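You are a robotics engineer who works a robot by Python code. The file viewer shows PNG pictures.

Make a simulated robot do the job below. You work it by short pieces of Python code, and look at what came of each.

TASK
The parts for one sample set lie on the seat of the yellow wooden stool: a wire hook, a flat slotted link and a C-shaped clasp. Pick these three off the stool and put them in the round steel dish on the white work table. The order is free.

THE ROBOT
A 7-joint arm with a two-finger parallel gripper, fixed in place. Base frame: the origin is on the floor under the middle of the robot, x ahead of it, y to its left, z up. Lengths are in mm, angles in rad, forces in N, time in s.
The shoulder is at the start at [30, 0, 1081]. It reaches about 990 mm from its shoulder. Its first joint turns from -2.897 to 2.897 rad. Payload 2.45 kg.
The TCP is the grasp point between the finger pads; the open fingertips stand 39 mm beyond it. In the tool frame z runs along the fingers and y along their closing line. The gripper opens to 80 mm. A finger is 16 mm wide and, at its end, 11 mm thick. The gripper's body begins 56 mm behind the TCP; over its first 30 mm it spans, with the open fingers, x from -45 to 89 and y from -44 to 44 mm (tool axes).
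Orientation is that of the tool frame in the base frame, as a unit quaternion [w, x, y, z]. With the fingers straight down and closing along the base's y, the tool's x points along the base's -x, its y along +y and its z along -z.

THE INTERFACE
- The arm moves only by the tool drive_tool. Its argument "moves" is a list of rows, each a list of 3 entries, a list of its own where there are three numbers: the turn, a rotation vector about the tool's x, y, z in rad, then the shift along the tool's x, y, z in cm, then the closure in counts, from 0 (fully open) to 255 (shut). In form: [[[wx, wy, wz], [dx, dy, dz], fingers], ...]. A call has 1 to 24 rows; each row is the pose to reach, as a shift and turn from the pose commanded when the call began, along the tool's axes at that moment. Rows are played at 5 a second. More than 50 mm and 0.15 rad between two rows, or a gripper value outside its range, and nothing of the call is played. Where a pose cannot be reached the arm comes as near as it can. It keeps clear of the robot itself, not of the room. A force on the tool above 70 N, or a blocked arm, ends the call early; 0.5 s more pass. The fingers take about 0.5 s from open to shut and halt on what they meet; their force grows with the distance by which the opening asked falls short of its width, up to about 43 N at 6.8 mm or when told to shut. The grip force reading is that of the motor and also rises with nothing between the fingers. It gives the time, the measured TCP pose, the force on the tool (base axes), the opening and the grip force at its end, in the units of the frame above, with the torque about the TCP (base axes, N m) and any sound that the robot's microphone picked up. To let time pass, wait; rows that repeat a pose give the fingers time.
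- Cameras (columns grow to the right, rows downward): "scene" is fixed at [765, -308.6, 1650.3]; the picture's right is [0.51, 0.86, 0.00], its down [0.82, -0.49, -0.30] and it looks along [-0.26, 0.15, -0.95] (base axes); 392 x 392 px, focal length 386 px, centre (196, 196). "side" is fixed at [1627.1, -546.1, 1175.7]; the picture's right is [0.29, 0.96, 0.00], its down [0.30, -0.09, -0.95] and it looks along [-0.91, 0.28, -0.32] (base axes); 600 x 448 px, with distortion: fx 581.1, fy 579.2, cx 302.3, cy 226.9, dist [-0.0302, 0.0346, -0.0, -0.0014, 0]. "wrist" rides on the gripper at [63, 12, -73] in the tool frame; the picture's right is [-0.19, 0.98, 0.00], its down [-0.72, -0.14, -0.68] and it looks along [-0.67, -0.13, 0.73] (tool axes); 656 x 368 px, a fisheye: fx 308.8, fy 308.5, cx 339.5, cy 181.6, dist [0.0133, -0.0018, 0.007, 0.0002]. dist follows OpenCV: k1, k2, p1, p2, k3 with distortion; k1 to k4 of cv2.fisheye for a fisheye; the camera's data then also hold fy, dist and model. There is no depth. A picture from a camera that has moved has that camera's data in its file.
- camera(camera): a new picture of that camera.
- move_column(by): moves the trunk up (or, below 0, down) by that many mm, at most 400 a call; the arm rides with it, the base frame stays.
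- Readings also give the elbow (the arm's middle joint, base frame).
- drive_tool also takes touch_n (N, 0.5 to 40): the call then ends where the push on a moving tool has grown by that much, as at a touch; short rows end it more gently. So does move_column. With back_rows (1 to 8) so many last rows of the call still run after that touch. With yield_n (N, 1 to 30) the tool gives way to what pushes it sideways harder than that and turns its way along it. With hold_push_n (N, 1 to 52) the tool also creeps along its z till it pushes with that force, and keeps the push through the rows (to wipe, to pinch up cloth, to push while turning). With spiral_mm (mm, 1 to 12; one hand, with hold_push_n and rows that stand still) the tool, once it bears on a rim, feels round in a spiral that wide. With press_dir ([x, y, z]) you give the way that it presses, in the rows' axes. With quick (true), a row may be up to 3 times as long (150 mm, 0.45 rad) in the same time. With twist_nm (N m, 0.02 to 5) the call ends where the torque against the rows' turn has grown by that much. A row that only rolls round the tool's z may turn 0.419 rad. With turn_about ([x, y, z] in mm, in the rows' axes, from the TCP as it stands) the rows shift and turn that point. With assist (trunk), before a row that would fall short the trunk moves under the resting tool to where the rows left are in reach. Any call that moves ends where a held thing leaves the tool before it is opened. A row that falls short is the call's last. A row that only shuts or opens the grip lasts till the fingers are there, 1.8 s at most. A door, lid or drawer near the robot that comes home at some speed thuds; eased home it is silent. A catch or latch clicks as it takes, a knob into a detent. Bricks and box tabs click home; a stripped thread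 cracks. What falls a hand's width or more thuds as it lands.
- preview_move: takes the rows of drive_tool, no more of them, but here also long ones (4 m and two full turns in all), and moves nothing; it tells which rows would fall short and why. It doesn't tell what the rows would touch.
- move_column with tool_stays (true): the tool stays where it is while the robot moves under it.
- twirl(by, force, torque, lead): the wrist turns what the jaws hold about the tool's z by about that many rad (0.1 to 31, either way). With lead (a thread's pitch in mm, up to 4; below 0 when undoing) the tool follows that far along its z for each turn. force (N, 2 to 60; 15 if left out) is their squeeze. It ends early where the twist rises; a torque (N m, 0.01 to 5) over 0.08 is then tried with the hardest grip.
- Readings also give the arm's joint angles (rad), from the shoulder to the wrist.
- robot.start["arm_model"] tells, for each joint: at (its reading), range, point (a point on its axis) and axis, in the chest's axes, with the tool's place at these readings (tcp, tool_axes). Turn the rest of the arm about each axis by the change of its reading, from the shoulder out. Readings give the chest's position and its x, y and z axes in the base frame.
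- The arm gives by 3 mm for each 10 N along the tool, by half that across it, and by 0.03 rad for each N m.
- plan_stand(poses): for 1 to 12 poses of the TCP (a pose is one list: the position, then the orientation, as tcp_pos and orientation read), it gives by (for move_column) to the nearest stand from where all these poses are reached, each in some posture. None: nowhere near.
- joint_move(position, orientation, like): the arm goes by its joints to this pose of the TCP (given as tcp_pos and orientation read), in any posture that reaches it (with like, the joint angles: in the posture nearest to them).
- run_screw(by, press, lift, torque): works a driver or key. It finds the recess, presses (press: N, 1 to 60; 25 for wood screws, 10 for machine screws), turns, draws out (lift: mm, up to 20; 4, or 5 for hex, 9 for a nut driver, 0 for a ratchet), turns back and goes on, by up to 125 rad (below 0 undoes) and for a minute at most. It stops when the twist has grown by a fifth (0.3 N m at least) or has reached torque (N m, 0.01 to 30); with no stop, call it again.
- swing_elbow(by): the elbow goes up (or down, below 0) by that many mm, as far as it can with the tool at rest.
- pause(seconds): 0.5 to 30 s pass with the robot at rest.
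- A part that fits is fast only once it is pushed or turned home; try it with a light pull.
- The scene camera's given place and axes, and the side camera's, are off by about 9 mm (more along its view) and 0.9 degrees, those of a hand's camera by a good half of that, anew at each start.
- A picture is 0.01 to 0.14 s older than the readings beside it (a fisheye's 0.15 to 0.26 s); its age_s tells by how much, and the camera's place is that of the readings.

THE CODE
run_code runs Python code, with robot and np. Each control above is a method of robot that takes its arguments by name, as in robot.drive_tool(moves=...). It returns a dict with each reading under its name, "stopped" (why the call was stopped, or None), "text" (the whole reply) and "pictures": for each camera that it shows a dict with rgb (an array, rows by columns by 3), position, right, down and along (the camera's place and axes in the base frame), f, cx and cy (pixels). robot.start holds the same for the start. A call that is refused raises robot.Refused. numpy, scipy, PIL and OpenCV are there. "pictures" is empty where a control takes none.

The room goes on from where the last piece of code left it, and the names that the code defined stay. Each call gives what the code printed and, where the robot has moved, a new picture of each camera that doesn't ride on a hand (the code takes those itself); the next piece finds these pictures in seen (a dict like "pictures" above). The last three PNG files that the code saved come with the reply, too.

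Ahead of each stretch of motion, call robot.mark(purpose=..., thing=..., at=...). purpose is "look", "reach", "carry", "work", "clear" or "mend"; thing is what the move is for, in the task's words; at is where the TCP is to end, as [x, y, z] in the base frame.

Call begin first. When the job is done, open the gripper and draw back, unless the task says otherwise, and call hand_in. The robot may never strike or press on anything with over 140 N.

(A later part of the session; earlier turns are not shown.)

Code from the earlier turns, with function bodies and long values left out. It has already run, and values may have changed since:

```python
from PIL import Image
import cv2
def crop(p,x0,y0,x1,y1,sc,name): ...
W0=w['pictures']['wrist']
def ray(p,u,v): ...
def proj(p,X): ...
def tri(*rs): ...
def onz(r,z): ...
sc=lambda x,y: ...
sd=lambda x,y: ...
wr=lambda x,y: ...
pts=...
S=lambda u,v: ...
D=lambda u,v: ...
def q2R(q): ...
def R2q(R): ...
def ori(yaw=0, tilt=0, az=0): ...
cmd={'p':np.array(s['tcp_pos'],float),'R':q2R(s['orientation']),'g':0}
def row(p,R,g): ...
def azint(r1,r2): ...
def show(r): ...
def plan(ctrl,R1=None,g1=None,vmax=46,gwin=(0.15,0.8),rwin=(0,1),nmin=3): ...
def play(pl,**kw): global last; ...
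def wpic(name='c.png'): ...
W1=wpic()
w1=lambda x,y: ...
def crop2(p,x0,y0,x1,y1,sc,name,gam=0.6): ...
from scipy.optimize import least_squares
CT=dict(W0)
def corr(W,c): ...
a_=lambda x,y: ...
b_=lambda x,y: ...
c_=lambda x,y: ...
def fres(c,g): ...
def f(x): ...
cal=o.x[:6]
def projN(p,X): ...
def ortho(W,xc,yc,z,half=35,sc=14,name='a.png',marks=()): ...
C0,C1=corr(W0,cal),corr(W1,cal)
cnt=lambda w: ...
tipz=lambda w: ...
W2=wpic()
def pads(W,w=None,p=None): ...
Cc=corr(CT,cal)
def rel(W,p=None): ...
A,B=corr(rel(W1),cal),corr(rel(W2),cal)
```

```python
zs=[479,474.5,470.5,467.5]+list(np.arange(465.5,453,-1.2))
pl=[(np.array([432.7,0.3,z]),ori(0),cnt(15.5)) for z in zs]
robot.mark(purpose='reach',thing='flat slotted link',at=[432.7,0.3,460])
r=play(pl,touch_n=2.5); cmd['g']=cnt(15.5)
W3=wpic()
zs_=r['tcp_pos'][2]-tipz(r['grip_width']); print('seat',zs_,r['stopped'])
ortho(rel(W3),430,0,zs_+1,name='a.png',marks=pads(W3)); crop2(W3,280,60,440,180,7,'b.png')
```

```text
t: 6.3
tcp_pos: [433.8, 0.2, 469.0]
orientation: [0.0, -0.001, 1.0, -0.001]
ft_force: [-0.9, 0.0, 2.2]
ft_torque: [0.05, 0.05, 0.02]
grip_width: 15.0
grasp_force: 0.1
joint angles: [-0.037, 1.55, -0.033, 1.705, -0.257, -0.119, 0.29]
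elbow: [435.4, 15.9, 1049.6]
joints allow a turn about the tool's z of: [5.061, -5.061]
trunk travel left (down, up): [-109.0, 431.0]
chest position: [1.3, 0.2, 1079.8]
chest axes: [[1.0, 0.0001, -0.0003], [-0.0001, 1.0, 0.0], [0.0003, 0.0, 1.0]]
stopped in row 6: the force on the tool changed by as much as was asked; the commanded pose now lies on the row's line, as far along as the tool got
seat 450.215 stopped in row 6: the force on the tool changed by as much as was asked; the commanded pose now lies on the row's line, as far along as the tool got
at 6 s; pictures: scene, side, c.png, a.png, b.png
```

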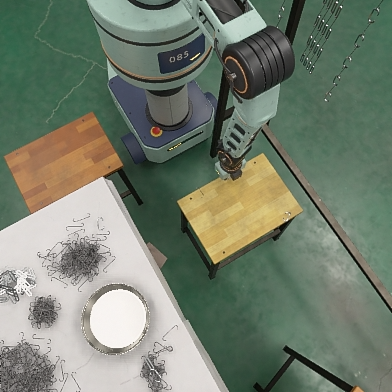

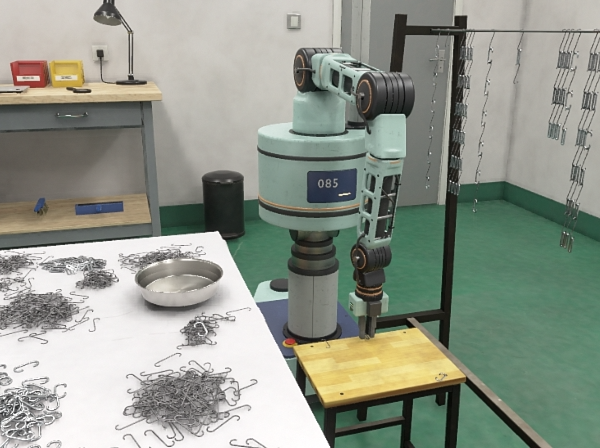

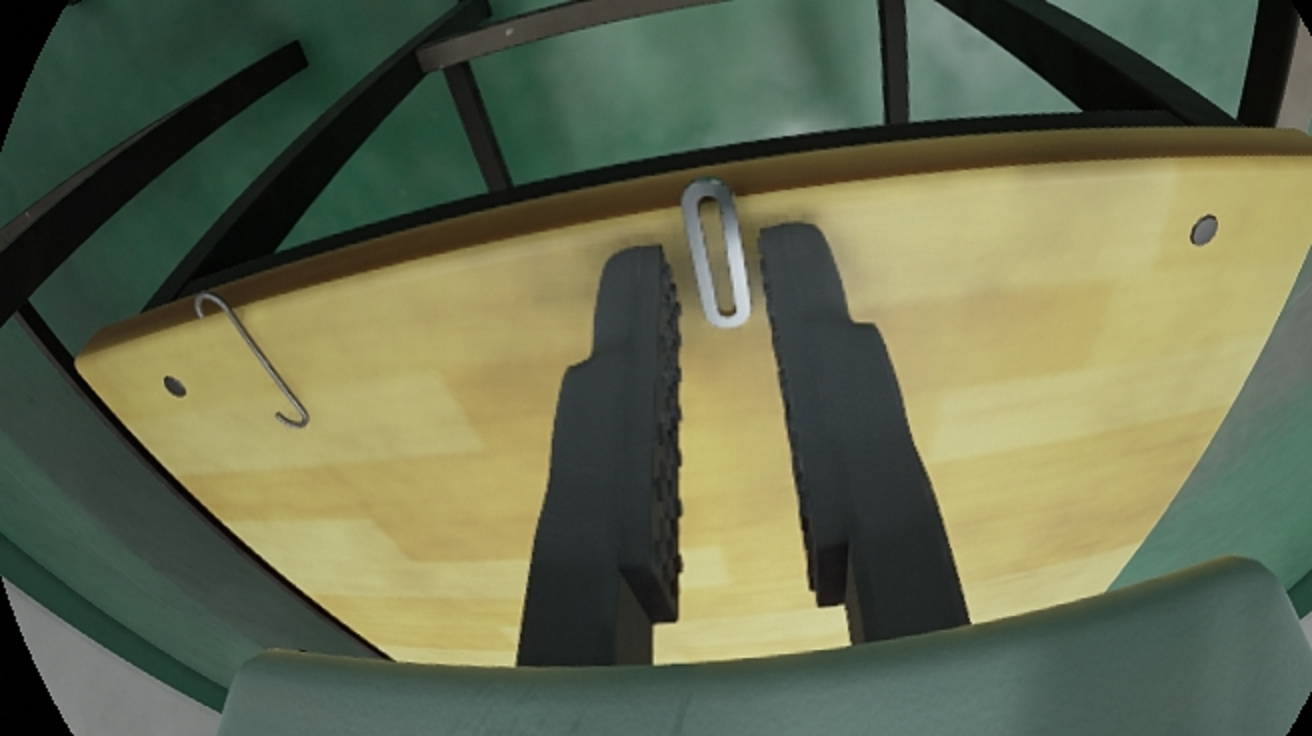

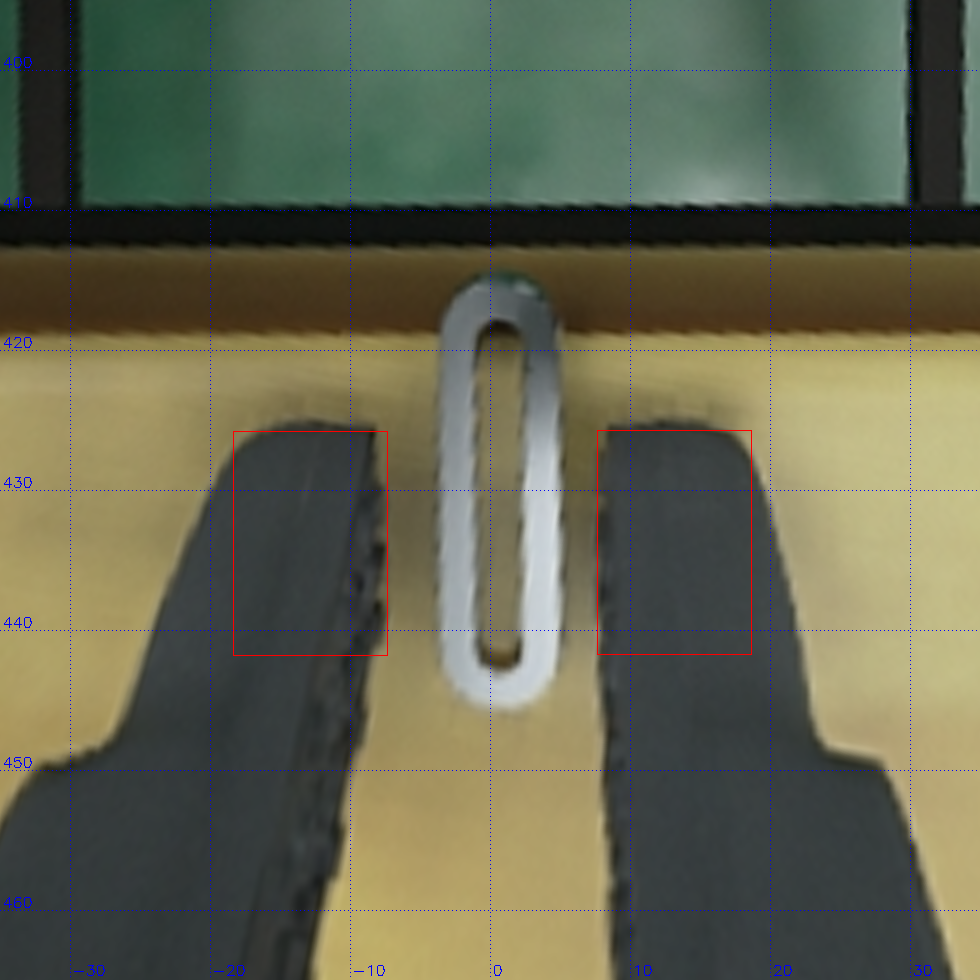

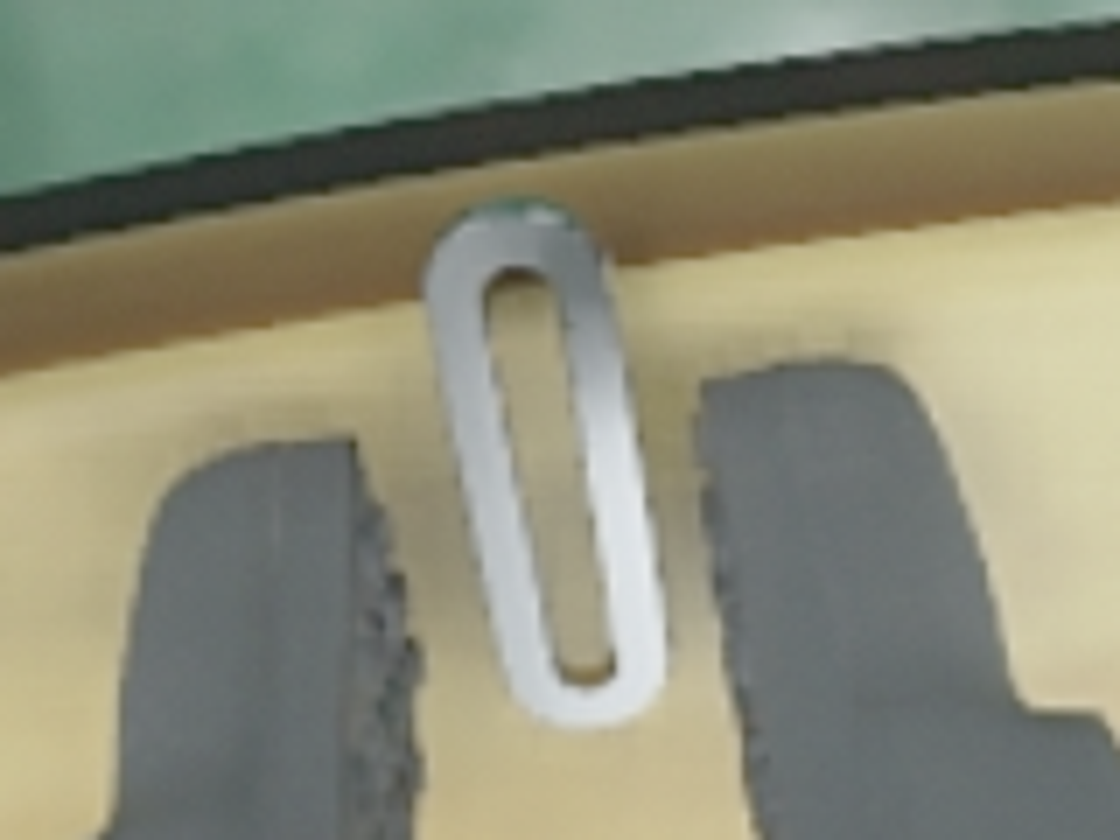

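```python
W3=wpic()
def blob(W,u,v,rad=9):
    a=np.asarray(W['rgb']).astype(float); x0,y0=int(u)-rad,int(v)-rad; b=a[y0:y0+2*rad+1,x0:x0+2*rad+1]
    sat=(b[...,0]+b[...,1])/2-b[...,2]; m=np.clip(np.median(sat)*0.75-sat,0,np.median(sat)*0.5); yy,xx=np.mgrid[:2*rad+1,:2*rad+1]
    return x0+(m*xx).sum()/m.sum(),y0+(m*yy).sum()/m.sum()
for k,u1,u2,u3 in [('s1',(379,162),(213,347),(175,386)),('s2',(952,57),(1150,198),(1204,230))]:
    rs=[]
    for W,u in((W1,u1),(W2,u2),(W3,u3)):
        b=blob(W,u[0]/2,u[1]/2,12); rs.append(ray(corr(W,cal),*b)); print(k,np.round(b,1),onz(rs[-1],450.5),W['position'])
    print(tri(rs[0],rs[2]),tri(rs[1],rs[2]))
ortho(rel(W3),435,-110,451,name='b.png')
```

```text
s1 [189.5  80.7] [ 435.677 -144.044  450.5  ] [360.4  16.1 691.2]
s1 [106.4 173.6] [ 433.872 -137.892  450.5  ] [367.2  13.8 554.8]
s1 [ 86.9 192.9] [ 437.439 -146.929  450.5  ] [370.6  12.9 541.2]
(array([ 435.1, -142.1,  453.4]), [0.3, 0.3]) (array([415.5, -96.3, 480.3]), [0.3, 0.3])
s2 [475.6  28. ] [436.435 102.989 450.5  ] [360.4  16.1 691.2]
s2 [574.7  99.1] [433.948  97.305 450.5  ] [367.2  13.8 554.8]
s2 [601.6 114.8] [437.067 101.751 450.5  ] [370.6  12.9 541.2]
(array([437.3, 103.1, 449.5]), [0.6, 0.6]) (array([419.4,  76. , 474.3]), [0.5, 0.5])
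at 6 s; pictures: c.png, b.png
```

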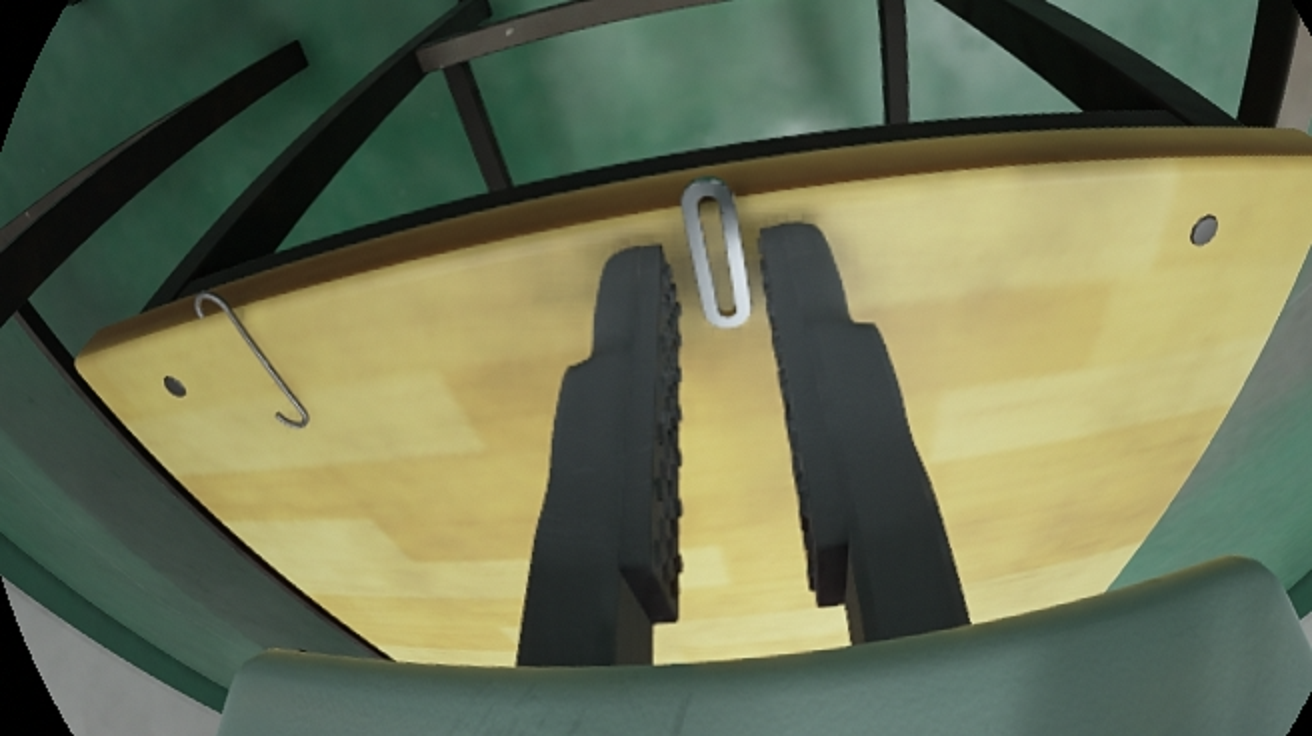

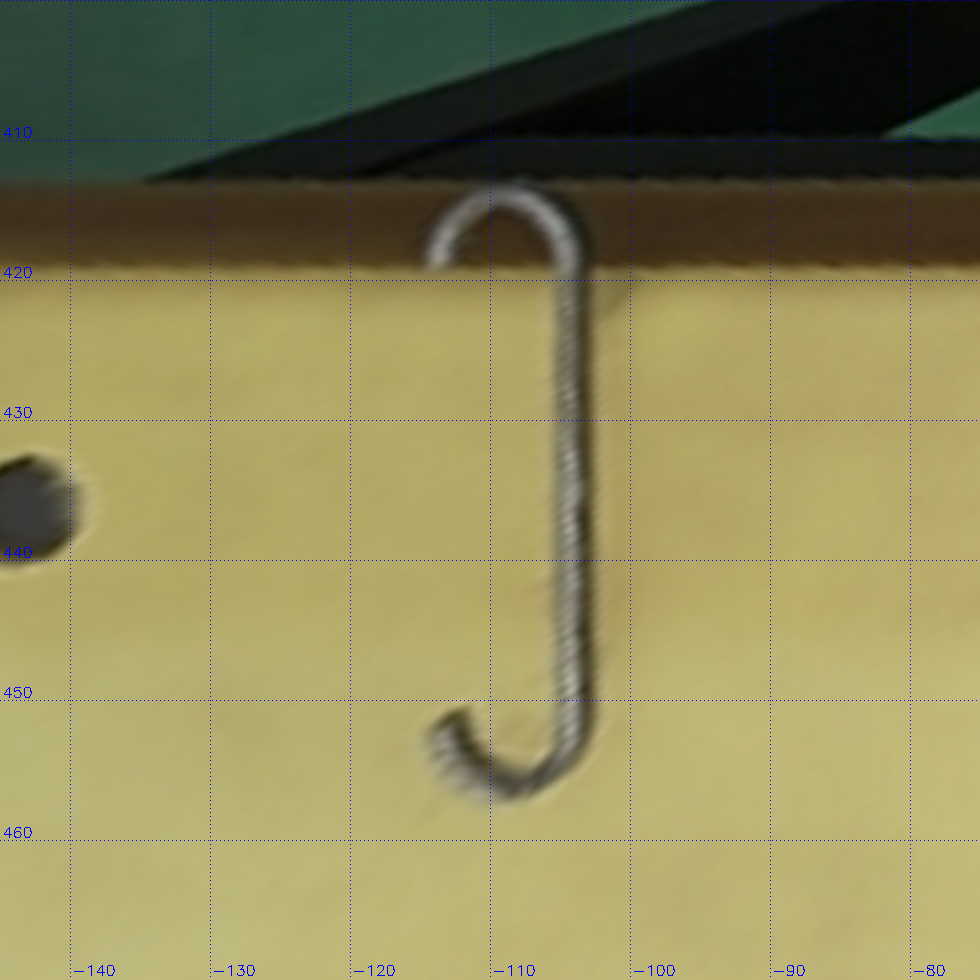

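```python
def pinch(steps):
    p0=cmd['p'].copy(); R=cmd['R']
    return play([(p0-[0,0,dz],R,cnt(w)) for dz,w in steps])
robot.mark(purpose='reach',thing='flat slotted link',at=[433,0.3,466.5])
r=pinch([(1.0,11.8),(2.0,8.4),(2.6,4.2),(2.6,4.2),(2.6,4.2)])
import time
time.sleep(0.3)
W4=wpic(); crop2(W4,280,60,440,180,7,'b.png')
```

```text
t: 8.0
tcp_pos: [433.8, -0.6, 464.9]
orientation: [-0.001, -0.001, 1.0, -0.002]
ft_force: [-0.2, 0.0, 0.4]
mean force: [-0.08, -0.3, 1.22]
ft_torque: [0.01, -0.04, 0.01]
grip_width: 0.0
grasp_force: 23.3
joint angles: [-0.035, 1.557, -0.033, 1.698, -0.257, -0.117, 0.288]
elbow: [437.9, 13.5, 1047.0]
joints allow a turn about the tool's z of: [5.061, -5.061]
trunk travel left (down, up): [-109.0, 431.0]
chest position: [1.3, 0.2, 1079.8]
chest axes: [[1.0, 0.0001, -0.0003], [-0.0001, 1.0, 0.0], [0.0003, 0.0, 1.0]]
at 8 s; pictures: scene, side, c.png, b.png
```

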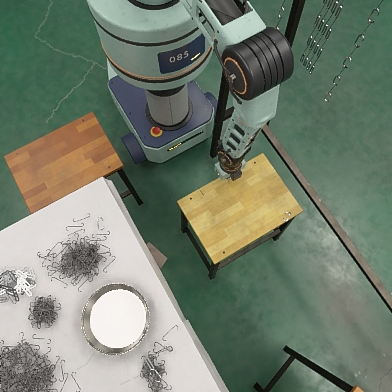

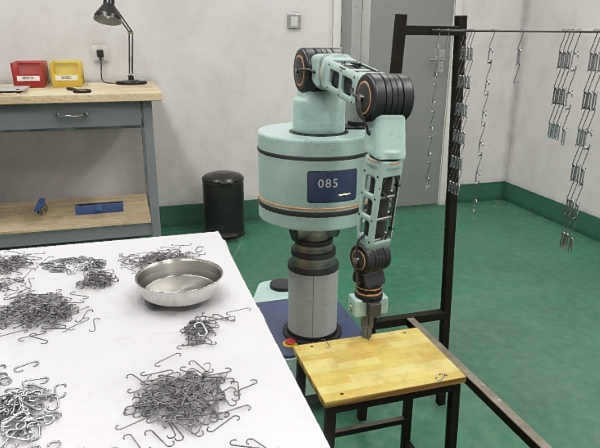

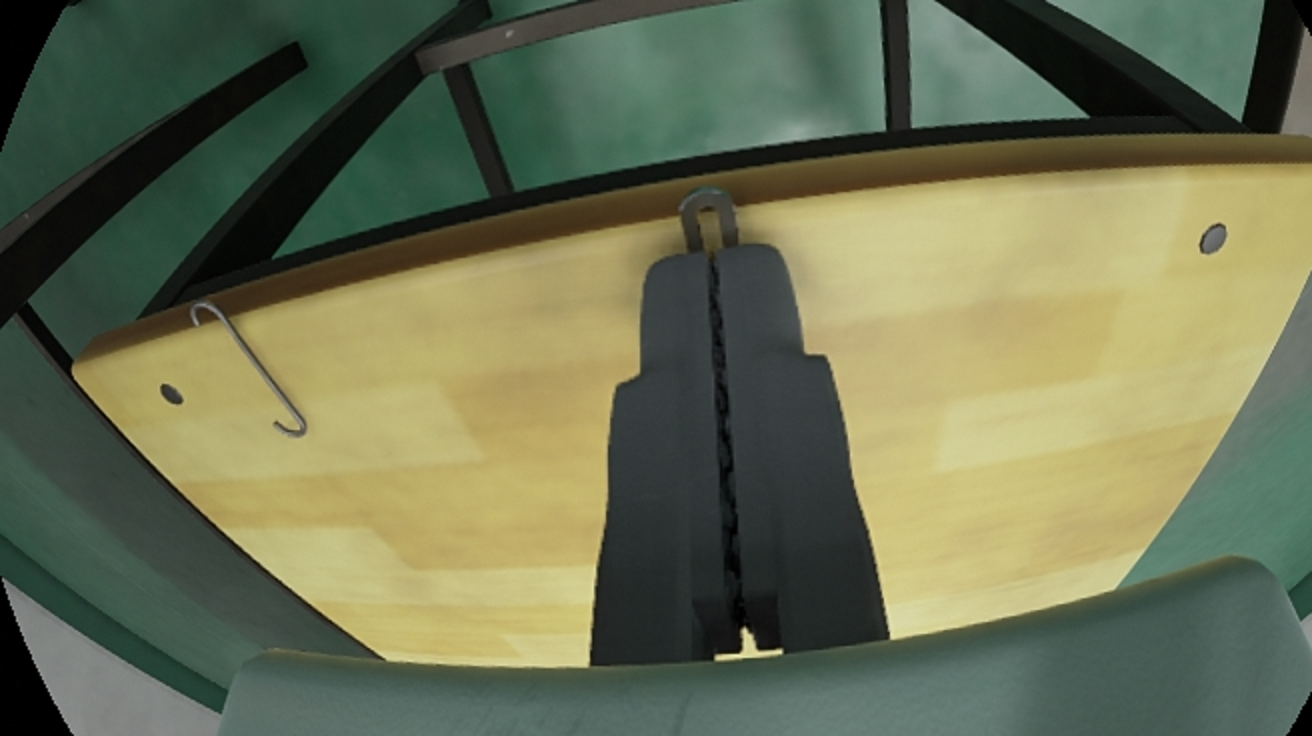

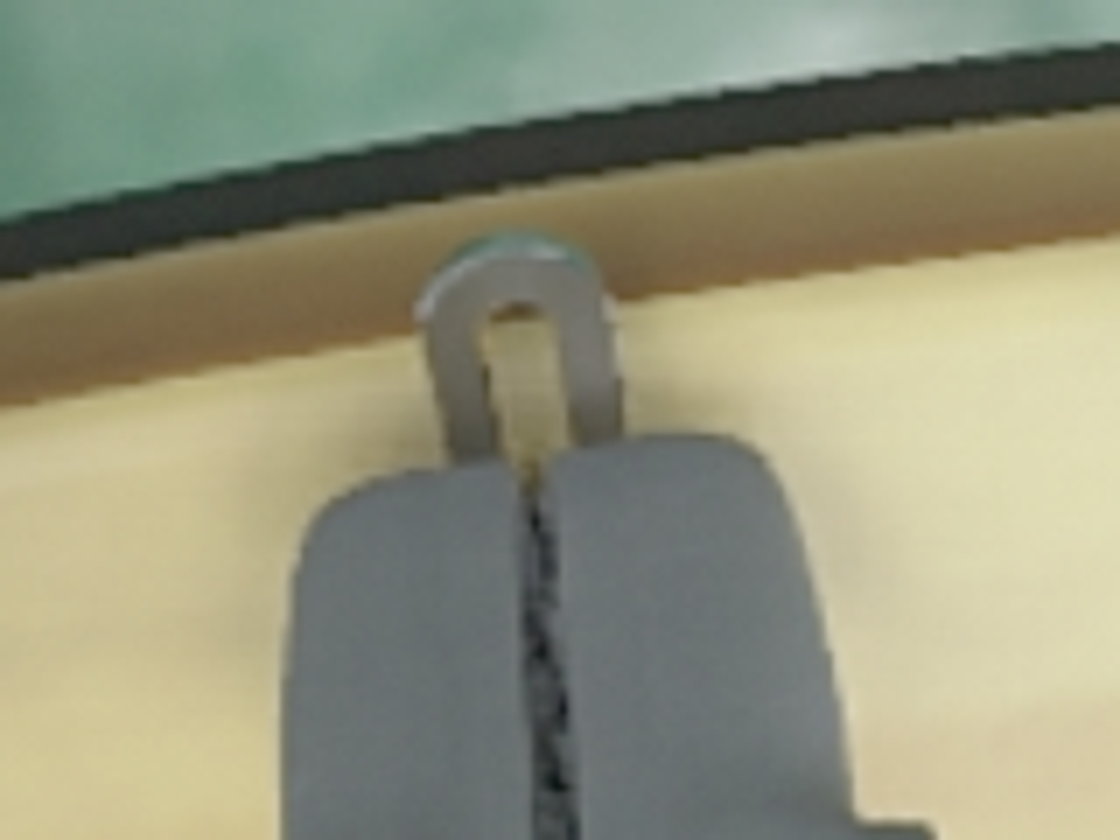

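```python
W4=wpic()
# relative camera shift by aligning the seat's texture
from scipy.ndimage import map_coordinates, gaussian_filter
def shift_between(Wa,Wb,regs,z=450.3):
    Ca,Cb=corr(rel(Wa),cal),corr(rel(Wb),cal)
    X=np.concatenate([np.stack(np.broadcast_arrays(np.arange(x0,x1,.5)[:,None],np.arange(y0,y1,.5)[None,:],z),-1).reshape(-1,3) for x0,x1,y0,y1 in regs]).astype(float)
    ga,gb=[gaussian_filter(np.asarray(W['rgb']).astype(float)[...,:2].mean(-1),1.5) for W in(Wa,Wb)]
    u,v=projN(Ca,X); A=map_coordinates(ga,[v,u],order=1)
    def f(x):
        u,v=projN(Cb,X-x[:3]); return map_coordinates(gb,[v,u],order=1)*x[3]+x[4]-A
    o=least_squares(f,[0,0,0,1,0],diff_step=None,x_scale=[1,1,1,.1,10]); return Wb['tcp']+o.x[:3]-Wa['tcp'],np.std(o.fun)
regs=[(428,446,-153,-135),(428,446,93,112),(416,424,-90,-30),(416,424,30,120),(425,460,-118,-98)]
print(shift_between(W3,W4,regs)); print(shift_between(W3,W1,regs),W1['tcp']-W3['tcp'])
print(W3['position'],W4['position'])
ortho(rel(W4,W3['tcp']+shift_between(W3,W4,regs)[0]),428,0,451.5,half=20,sc=24,name='a.png')
ortho(rel(W3),428,0,451.5,half=20,sc=24,name='b.png')
```

```text
(array([-0.212, -0.382, -2.825]), np.float64(2.7436260211218606))
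(array([-10.515,   1.747, 152.   ]), np.float64(10.293471273249711)) [-10.9   1.7 151.6]
[370.6  12.9 541.2] [368.8  13.3 537.8]
at 8 s; pictures: c.png, a.png, b.png
```

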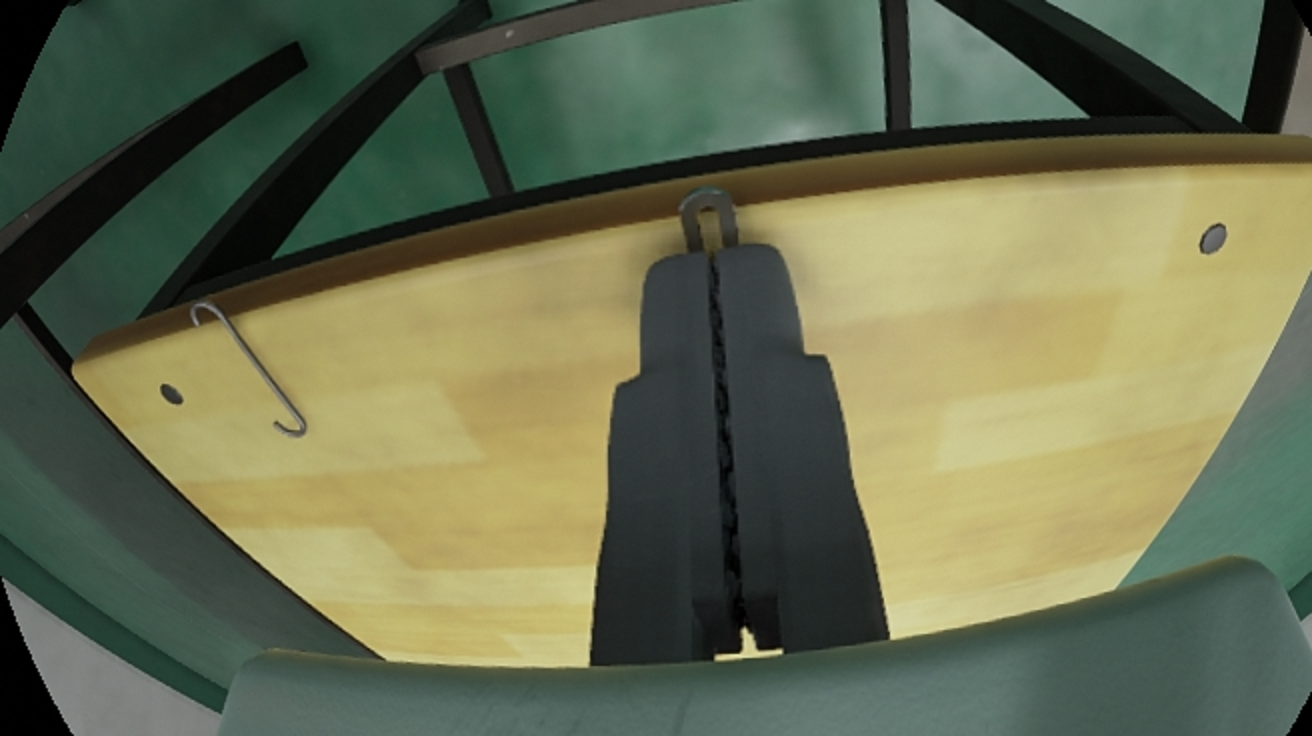

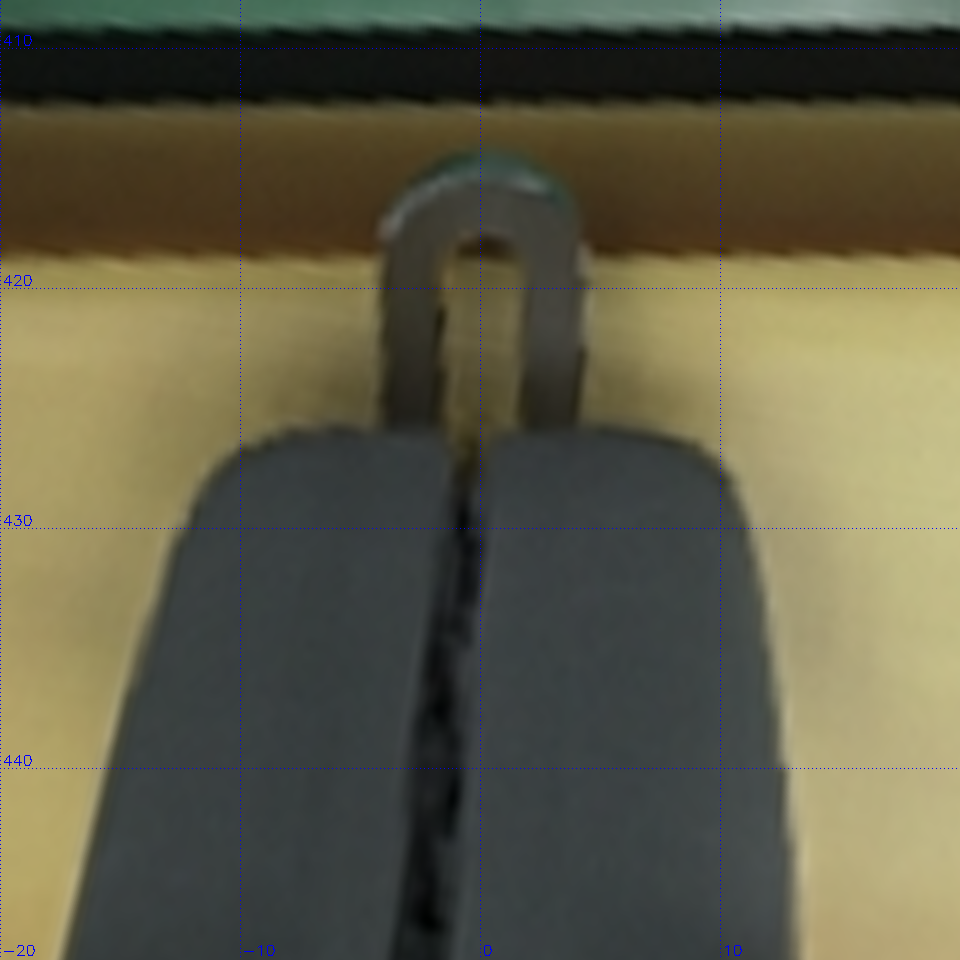

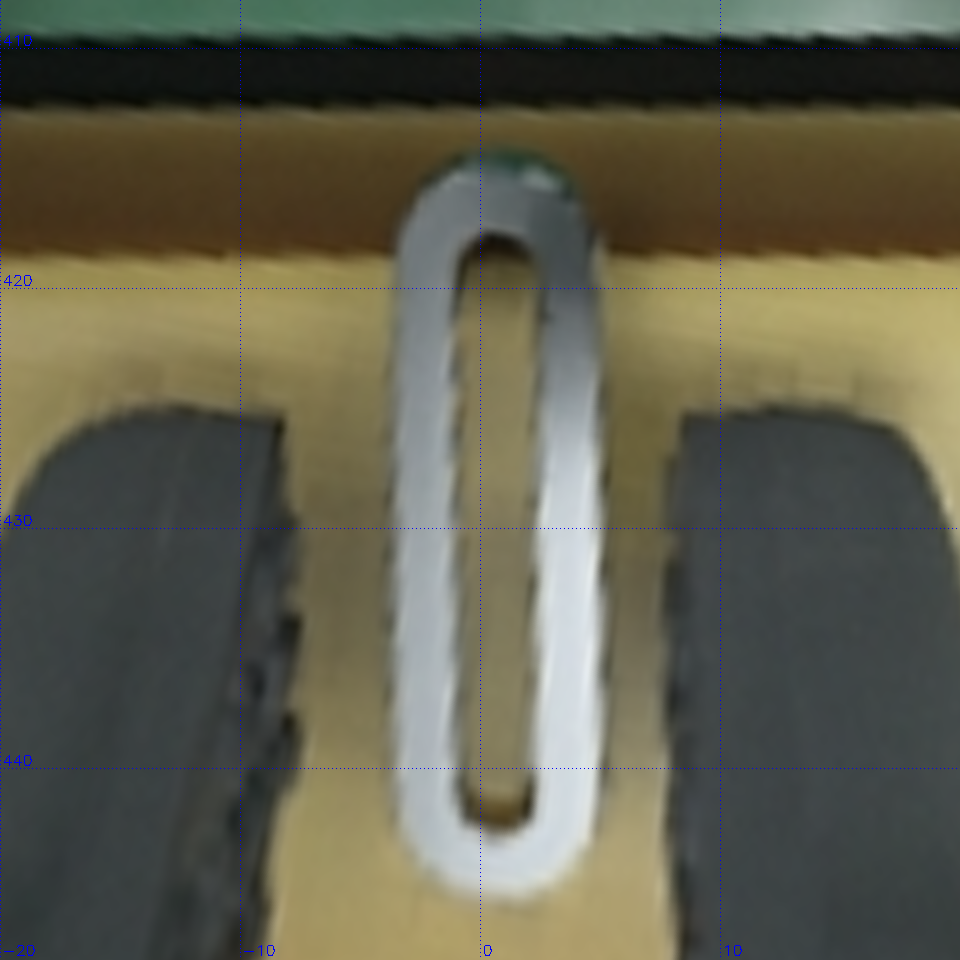

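```python
robot.mark(purpose='mend',thing='flat slotted link',at=[432.5,0,467])
p0=cmd['p'].copy(); R=cmd['R']; g0=cmd['g']
r=play([(p0+[-0.3,0,3.5],R,g0),(p0+[-1.2,0.2,3.5],R,cnt(14.2)),(p0+[-1.2,0.2,3.5],R,cnt(14.2))])
time.sleep(0.3)
W5=wpic(); d=shift_between(W3,W5,regs); print(d)
ortho(rel(W5,W3['tcp']+d[0]),428,0,451.5,half=20,sc=24,name='a.png')
```

```text
t: 8.9
tcp_pos: [430.2, -0.2, 470.7]
orientation: [-0.001, -0.001, 1.0, -0.001]
ft_force: [-0.3, -0.7, -0.3]
ft_torque: [-0.01, 0.0, -0.04]
grip_width: 14.0
grasp_force: 0.0
joint angles: [-0.037, 1.55, -0.033, 1.712, -0.255, -0.124, 0.288]
elbow: [436.4, 16.7, 1050.5]
joints allow a turn about the tool's z of: [5.061, -5.061]
trunk travel left (down, up): [-109.0, 431.0]
chest position: [1.4, 0.2, 1079.7]
chest axes: [[1.0, 0.0001, -0.0004], [-0.0001, 1.0, 0.0], [0.0004, 0.0, 1.0]]
(array([-2.443, -0.192,  0.284]), np.float64(2.3084277346592748))
at 9 s; pictures: scene, side, c.png, a.png
```

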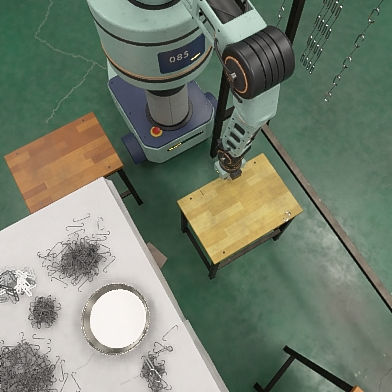

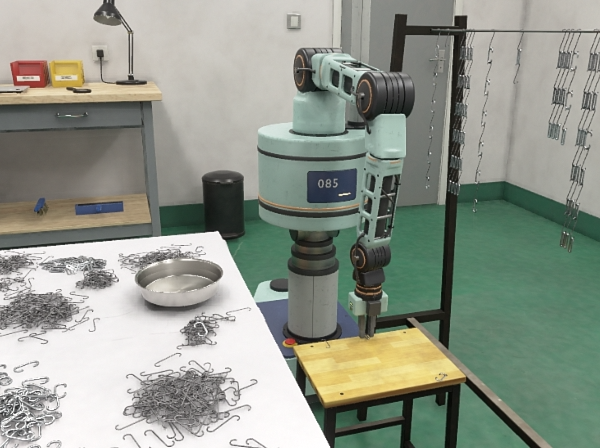

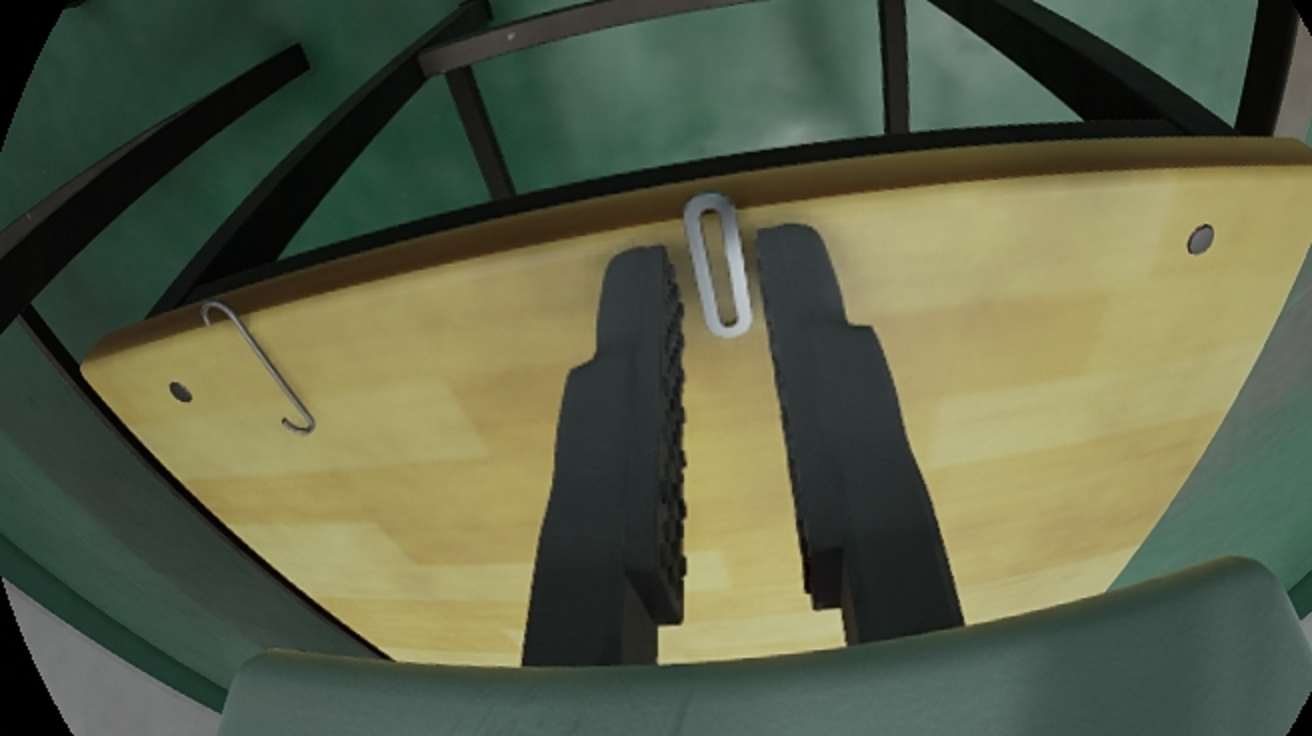

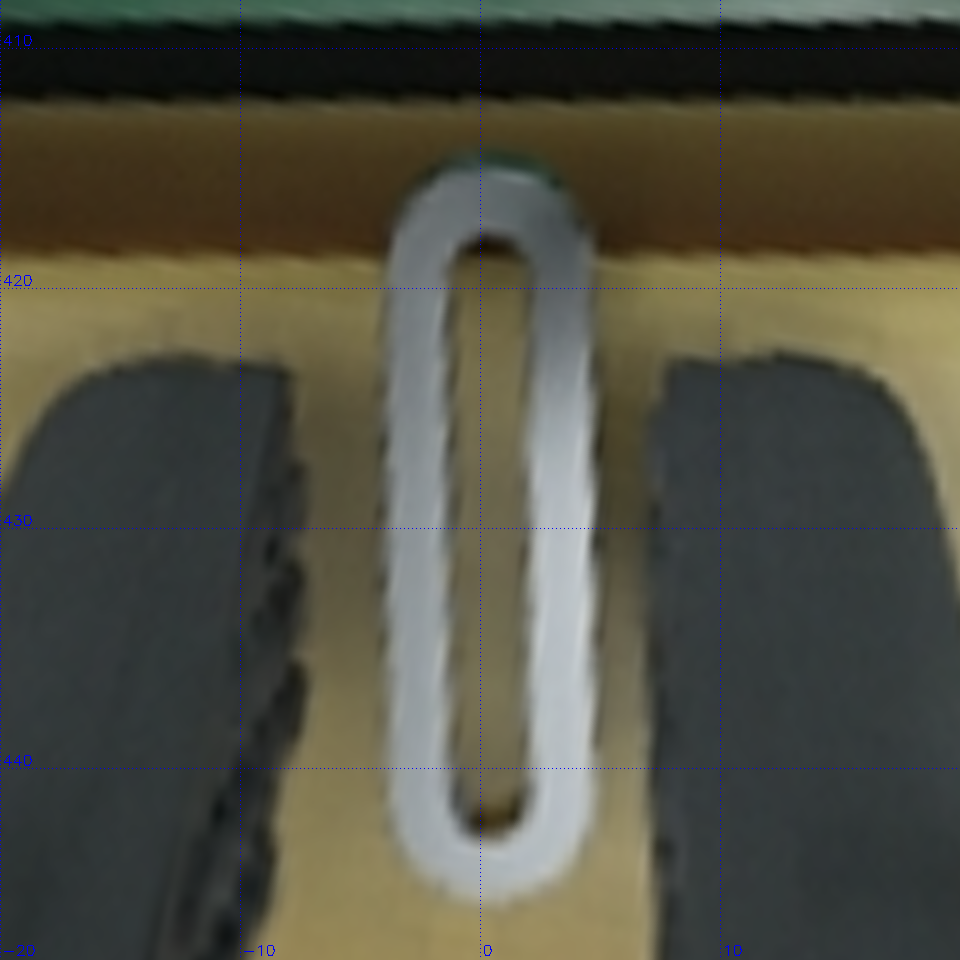

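```python
robot.mark(purpose='mend',thing='flat slotted link',at=[432,0,466.7])
r=pinch([(1.6,14.2),(3.0,14.2),(4.0,10.4),(4.0,10.4),(4.0,10.4)])
fz=r['ft_force'][2]
if r['grip_width']>9.2 and fz<16:
    e=float(np.clip(0.7+(7-fz)*0.3,0,2))
    r=pinch([(e,6.9),(e,6.9),(e,6.9)])
time.sleep(0.3)
W6=wpic(); d=shift_between(W3,W6,regs); print(d)
ortho(rel(W6,W3['tcp']+d[0]),428,0,451.5,half=20,sc=24,name='a.png')
```

```text
t: 10.0
tcp_pos: [431.4, 0.4, 466.0]
orientation: [0.0, -0.002, 1.0, -0.001]
ft_force: [0.1, 1.6, 6.6]
mean force: [-0.17, 1.67, 6.71]
ft_torque: [0.05, 0.02, 0.03]
grip_width: 10.5
grasp_force: 0.2
joint angles: [-0.035, 1.555, -0.031, 1.705, -0.257, -0.122, 0.288]
elbow: [438.7, 10.0, 1046.9]
joints allow a turn about the tool's z of: [5.061, -5.061]
trunk travel left (down, up): [-109.0, 431.0]
chest position: [1.1, 0.3, 1079.8]
chest axes: [[1.0, 0.0001, -0.0001], [-0.0001, 1.0, -0.0001], [0.0001, 0.0001, 1.0]]
t: 11.0
tcp_pos: [431.7, 0.3, 466.2]
orientation: [0.0, -0.001, 1.0, -0.001]
ft_force: [0.1, 0.0, 6.0]
mean force: [-1.07, 0.37, 7.6]
ft_torque: [-0.05, 0.0, -0.04]
grip_width: 8.7
grasp_force: 41.9
joint angles: [-0.031, 1.557, -0.031, 1.703, -0.258, -0.122, 0.286]
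elbow: [435.1, 13.7, 1045.8]
joints allow a turn about the tool's z of: [5.061, -5.061]
trunk travel left (down, up): [-109.0, 431.0]
chest position: [1.1, 0.2, 1079.8]
chest axes: [[1.0, 0.0001, 0.0], [-0.0001, 1.0, 0.0], [0.0, 0.0, 1.0]]
(array([-1.715, -0.245, -2.37 ]), np.float64(3.2720137343816305))
at 11 s; pictures: scene, side, c.png, a.png
```

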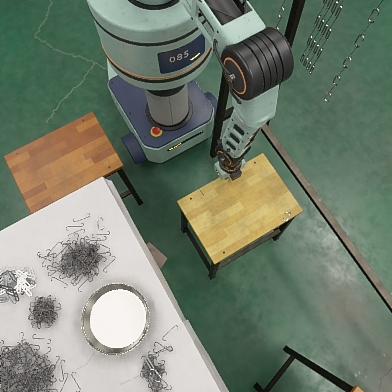

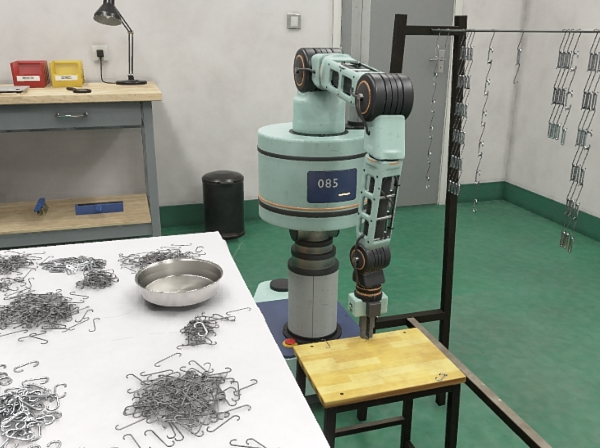

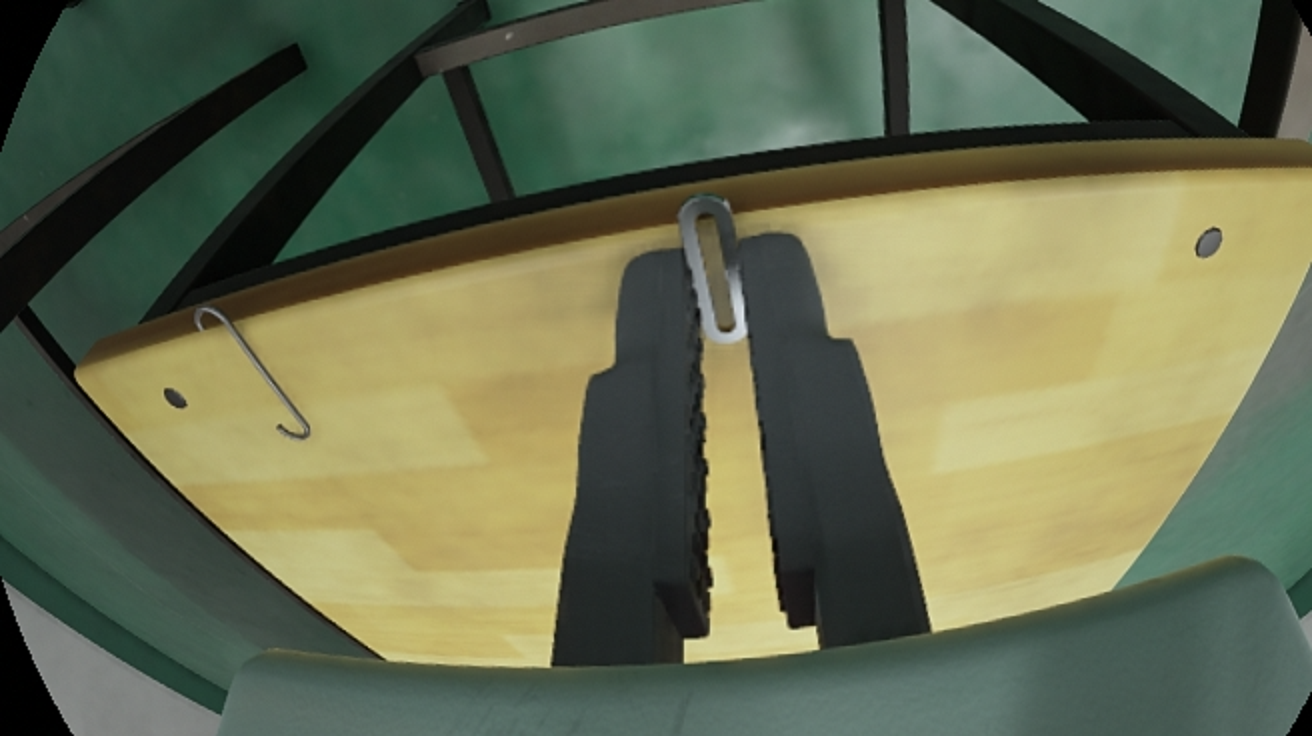

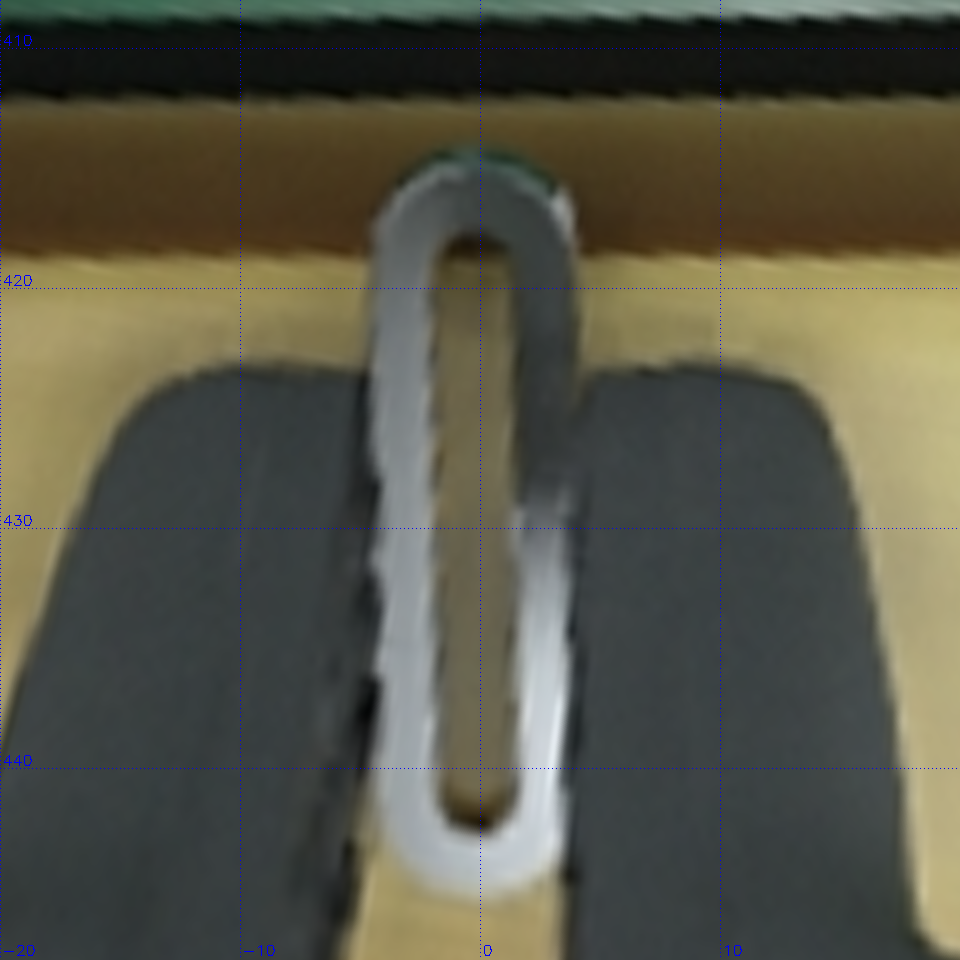

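```python
robot.mark(purpose='carry',thing='flat slotted link',at=[668,-478,762])
p0=cmd['p'].copy(); R=cmd['R']; g0=cmd['g']
r=play([(p0+d,R,g0) for d in np.array([[0,0,3],[0,0,8],[1.5,-1,17],[5,-3,30],[9,-6,44]])])
time.sleep(0.3)
W7=wpic(); crop2(W7,280,60,440,180,7,'b.png')
```

```text
t: 13.0
tcp_pos: [440.1, -5.6, 510.8]
orientation: [0.0, -0.002, 1.0, -0.001]
ft_force: [-0.6, -0.8, -0.3]
ft_torque: [-0.04, 0.02, -0.04]
grip_width: 20.1
grasp_force: 0.1
joint angles: [-0.014, 1.45, -0.026, 1.787, -0.267, -0.101, 0.274]
elbow: [436.9, 2.8, 1089.8]
joints allow a turn about the tool's z of: [5.061, -5.061]
trunk travel left (down, up): [-109.0, 431.0]
chest position: [1.3, 0.2, 1079.8]
chest axes: [[1.0, 0.0001, -0.0003], [-0.0001, 1.0, 0.0], [0.0003, 0.0, 1.0]]
stopped in row 5: the held thing left the tool; the commanded pose is now the measured one
at 13 s; pictures: scene, side, c.png, b.png
```

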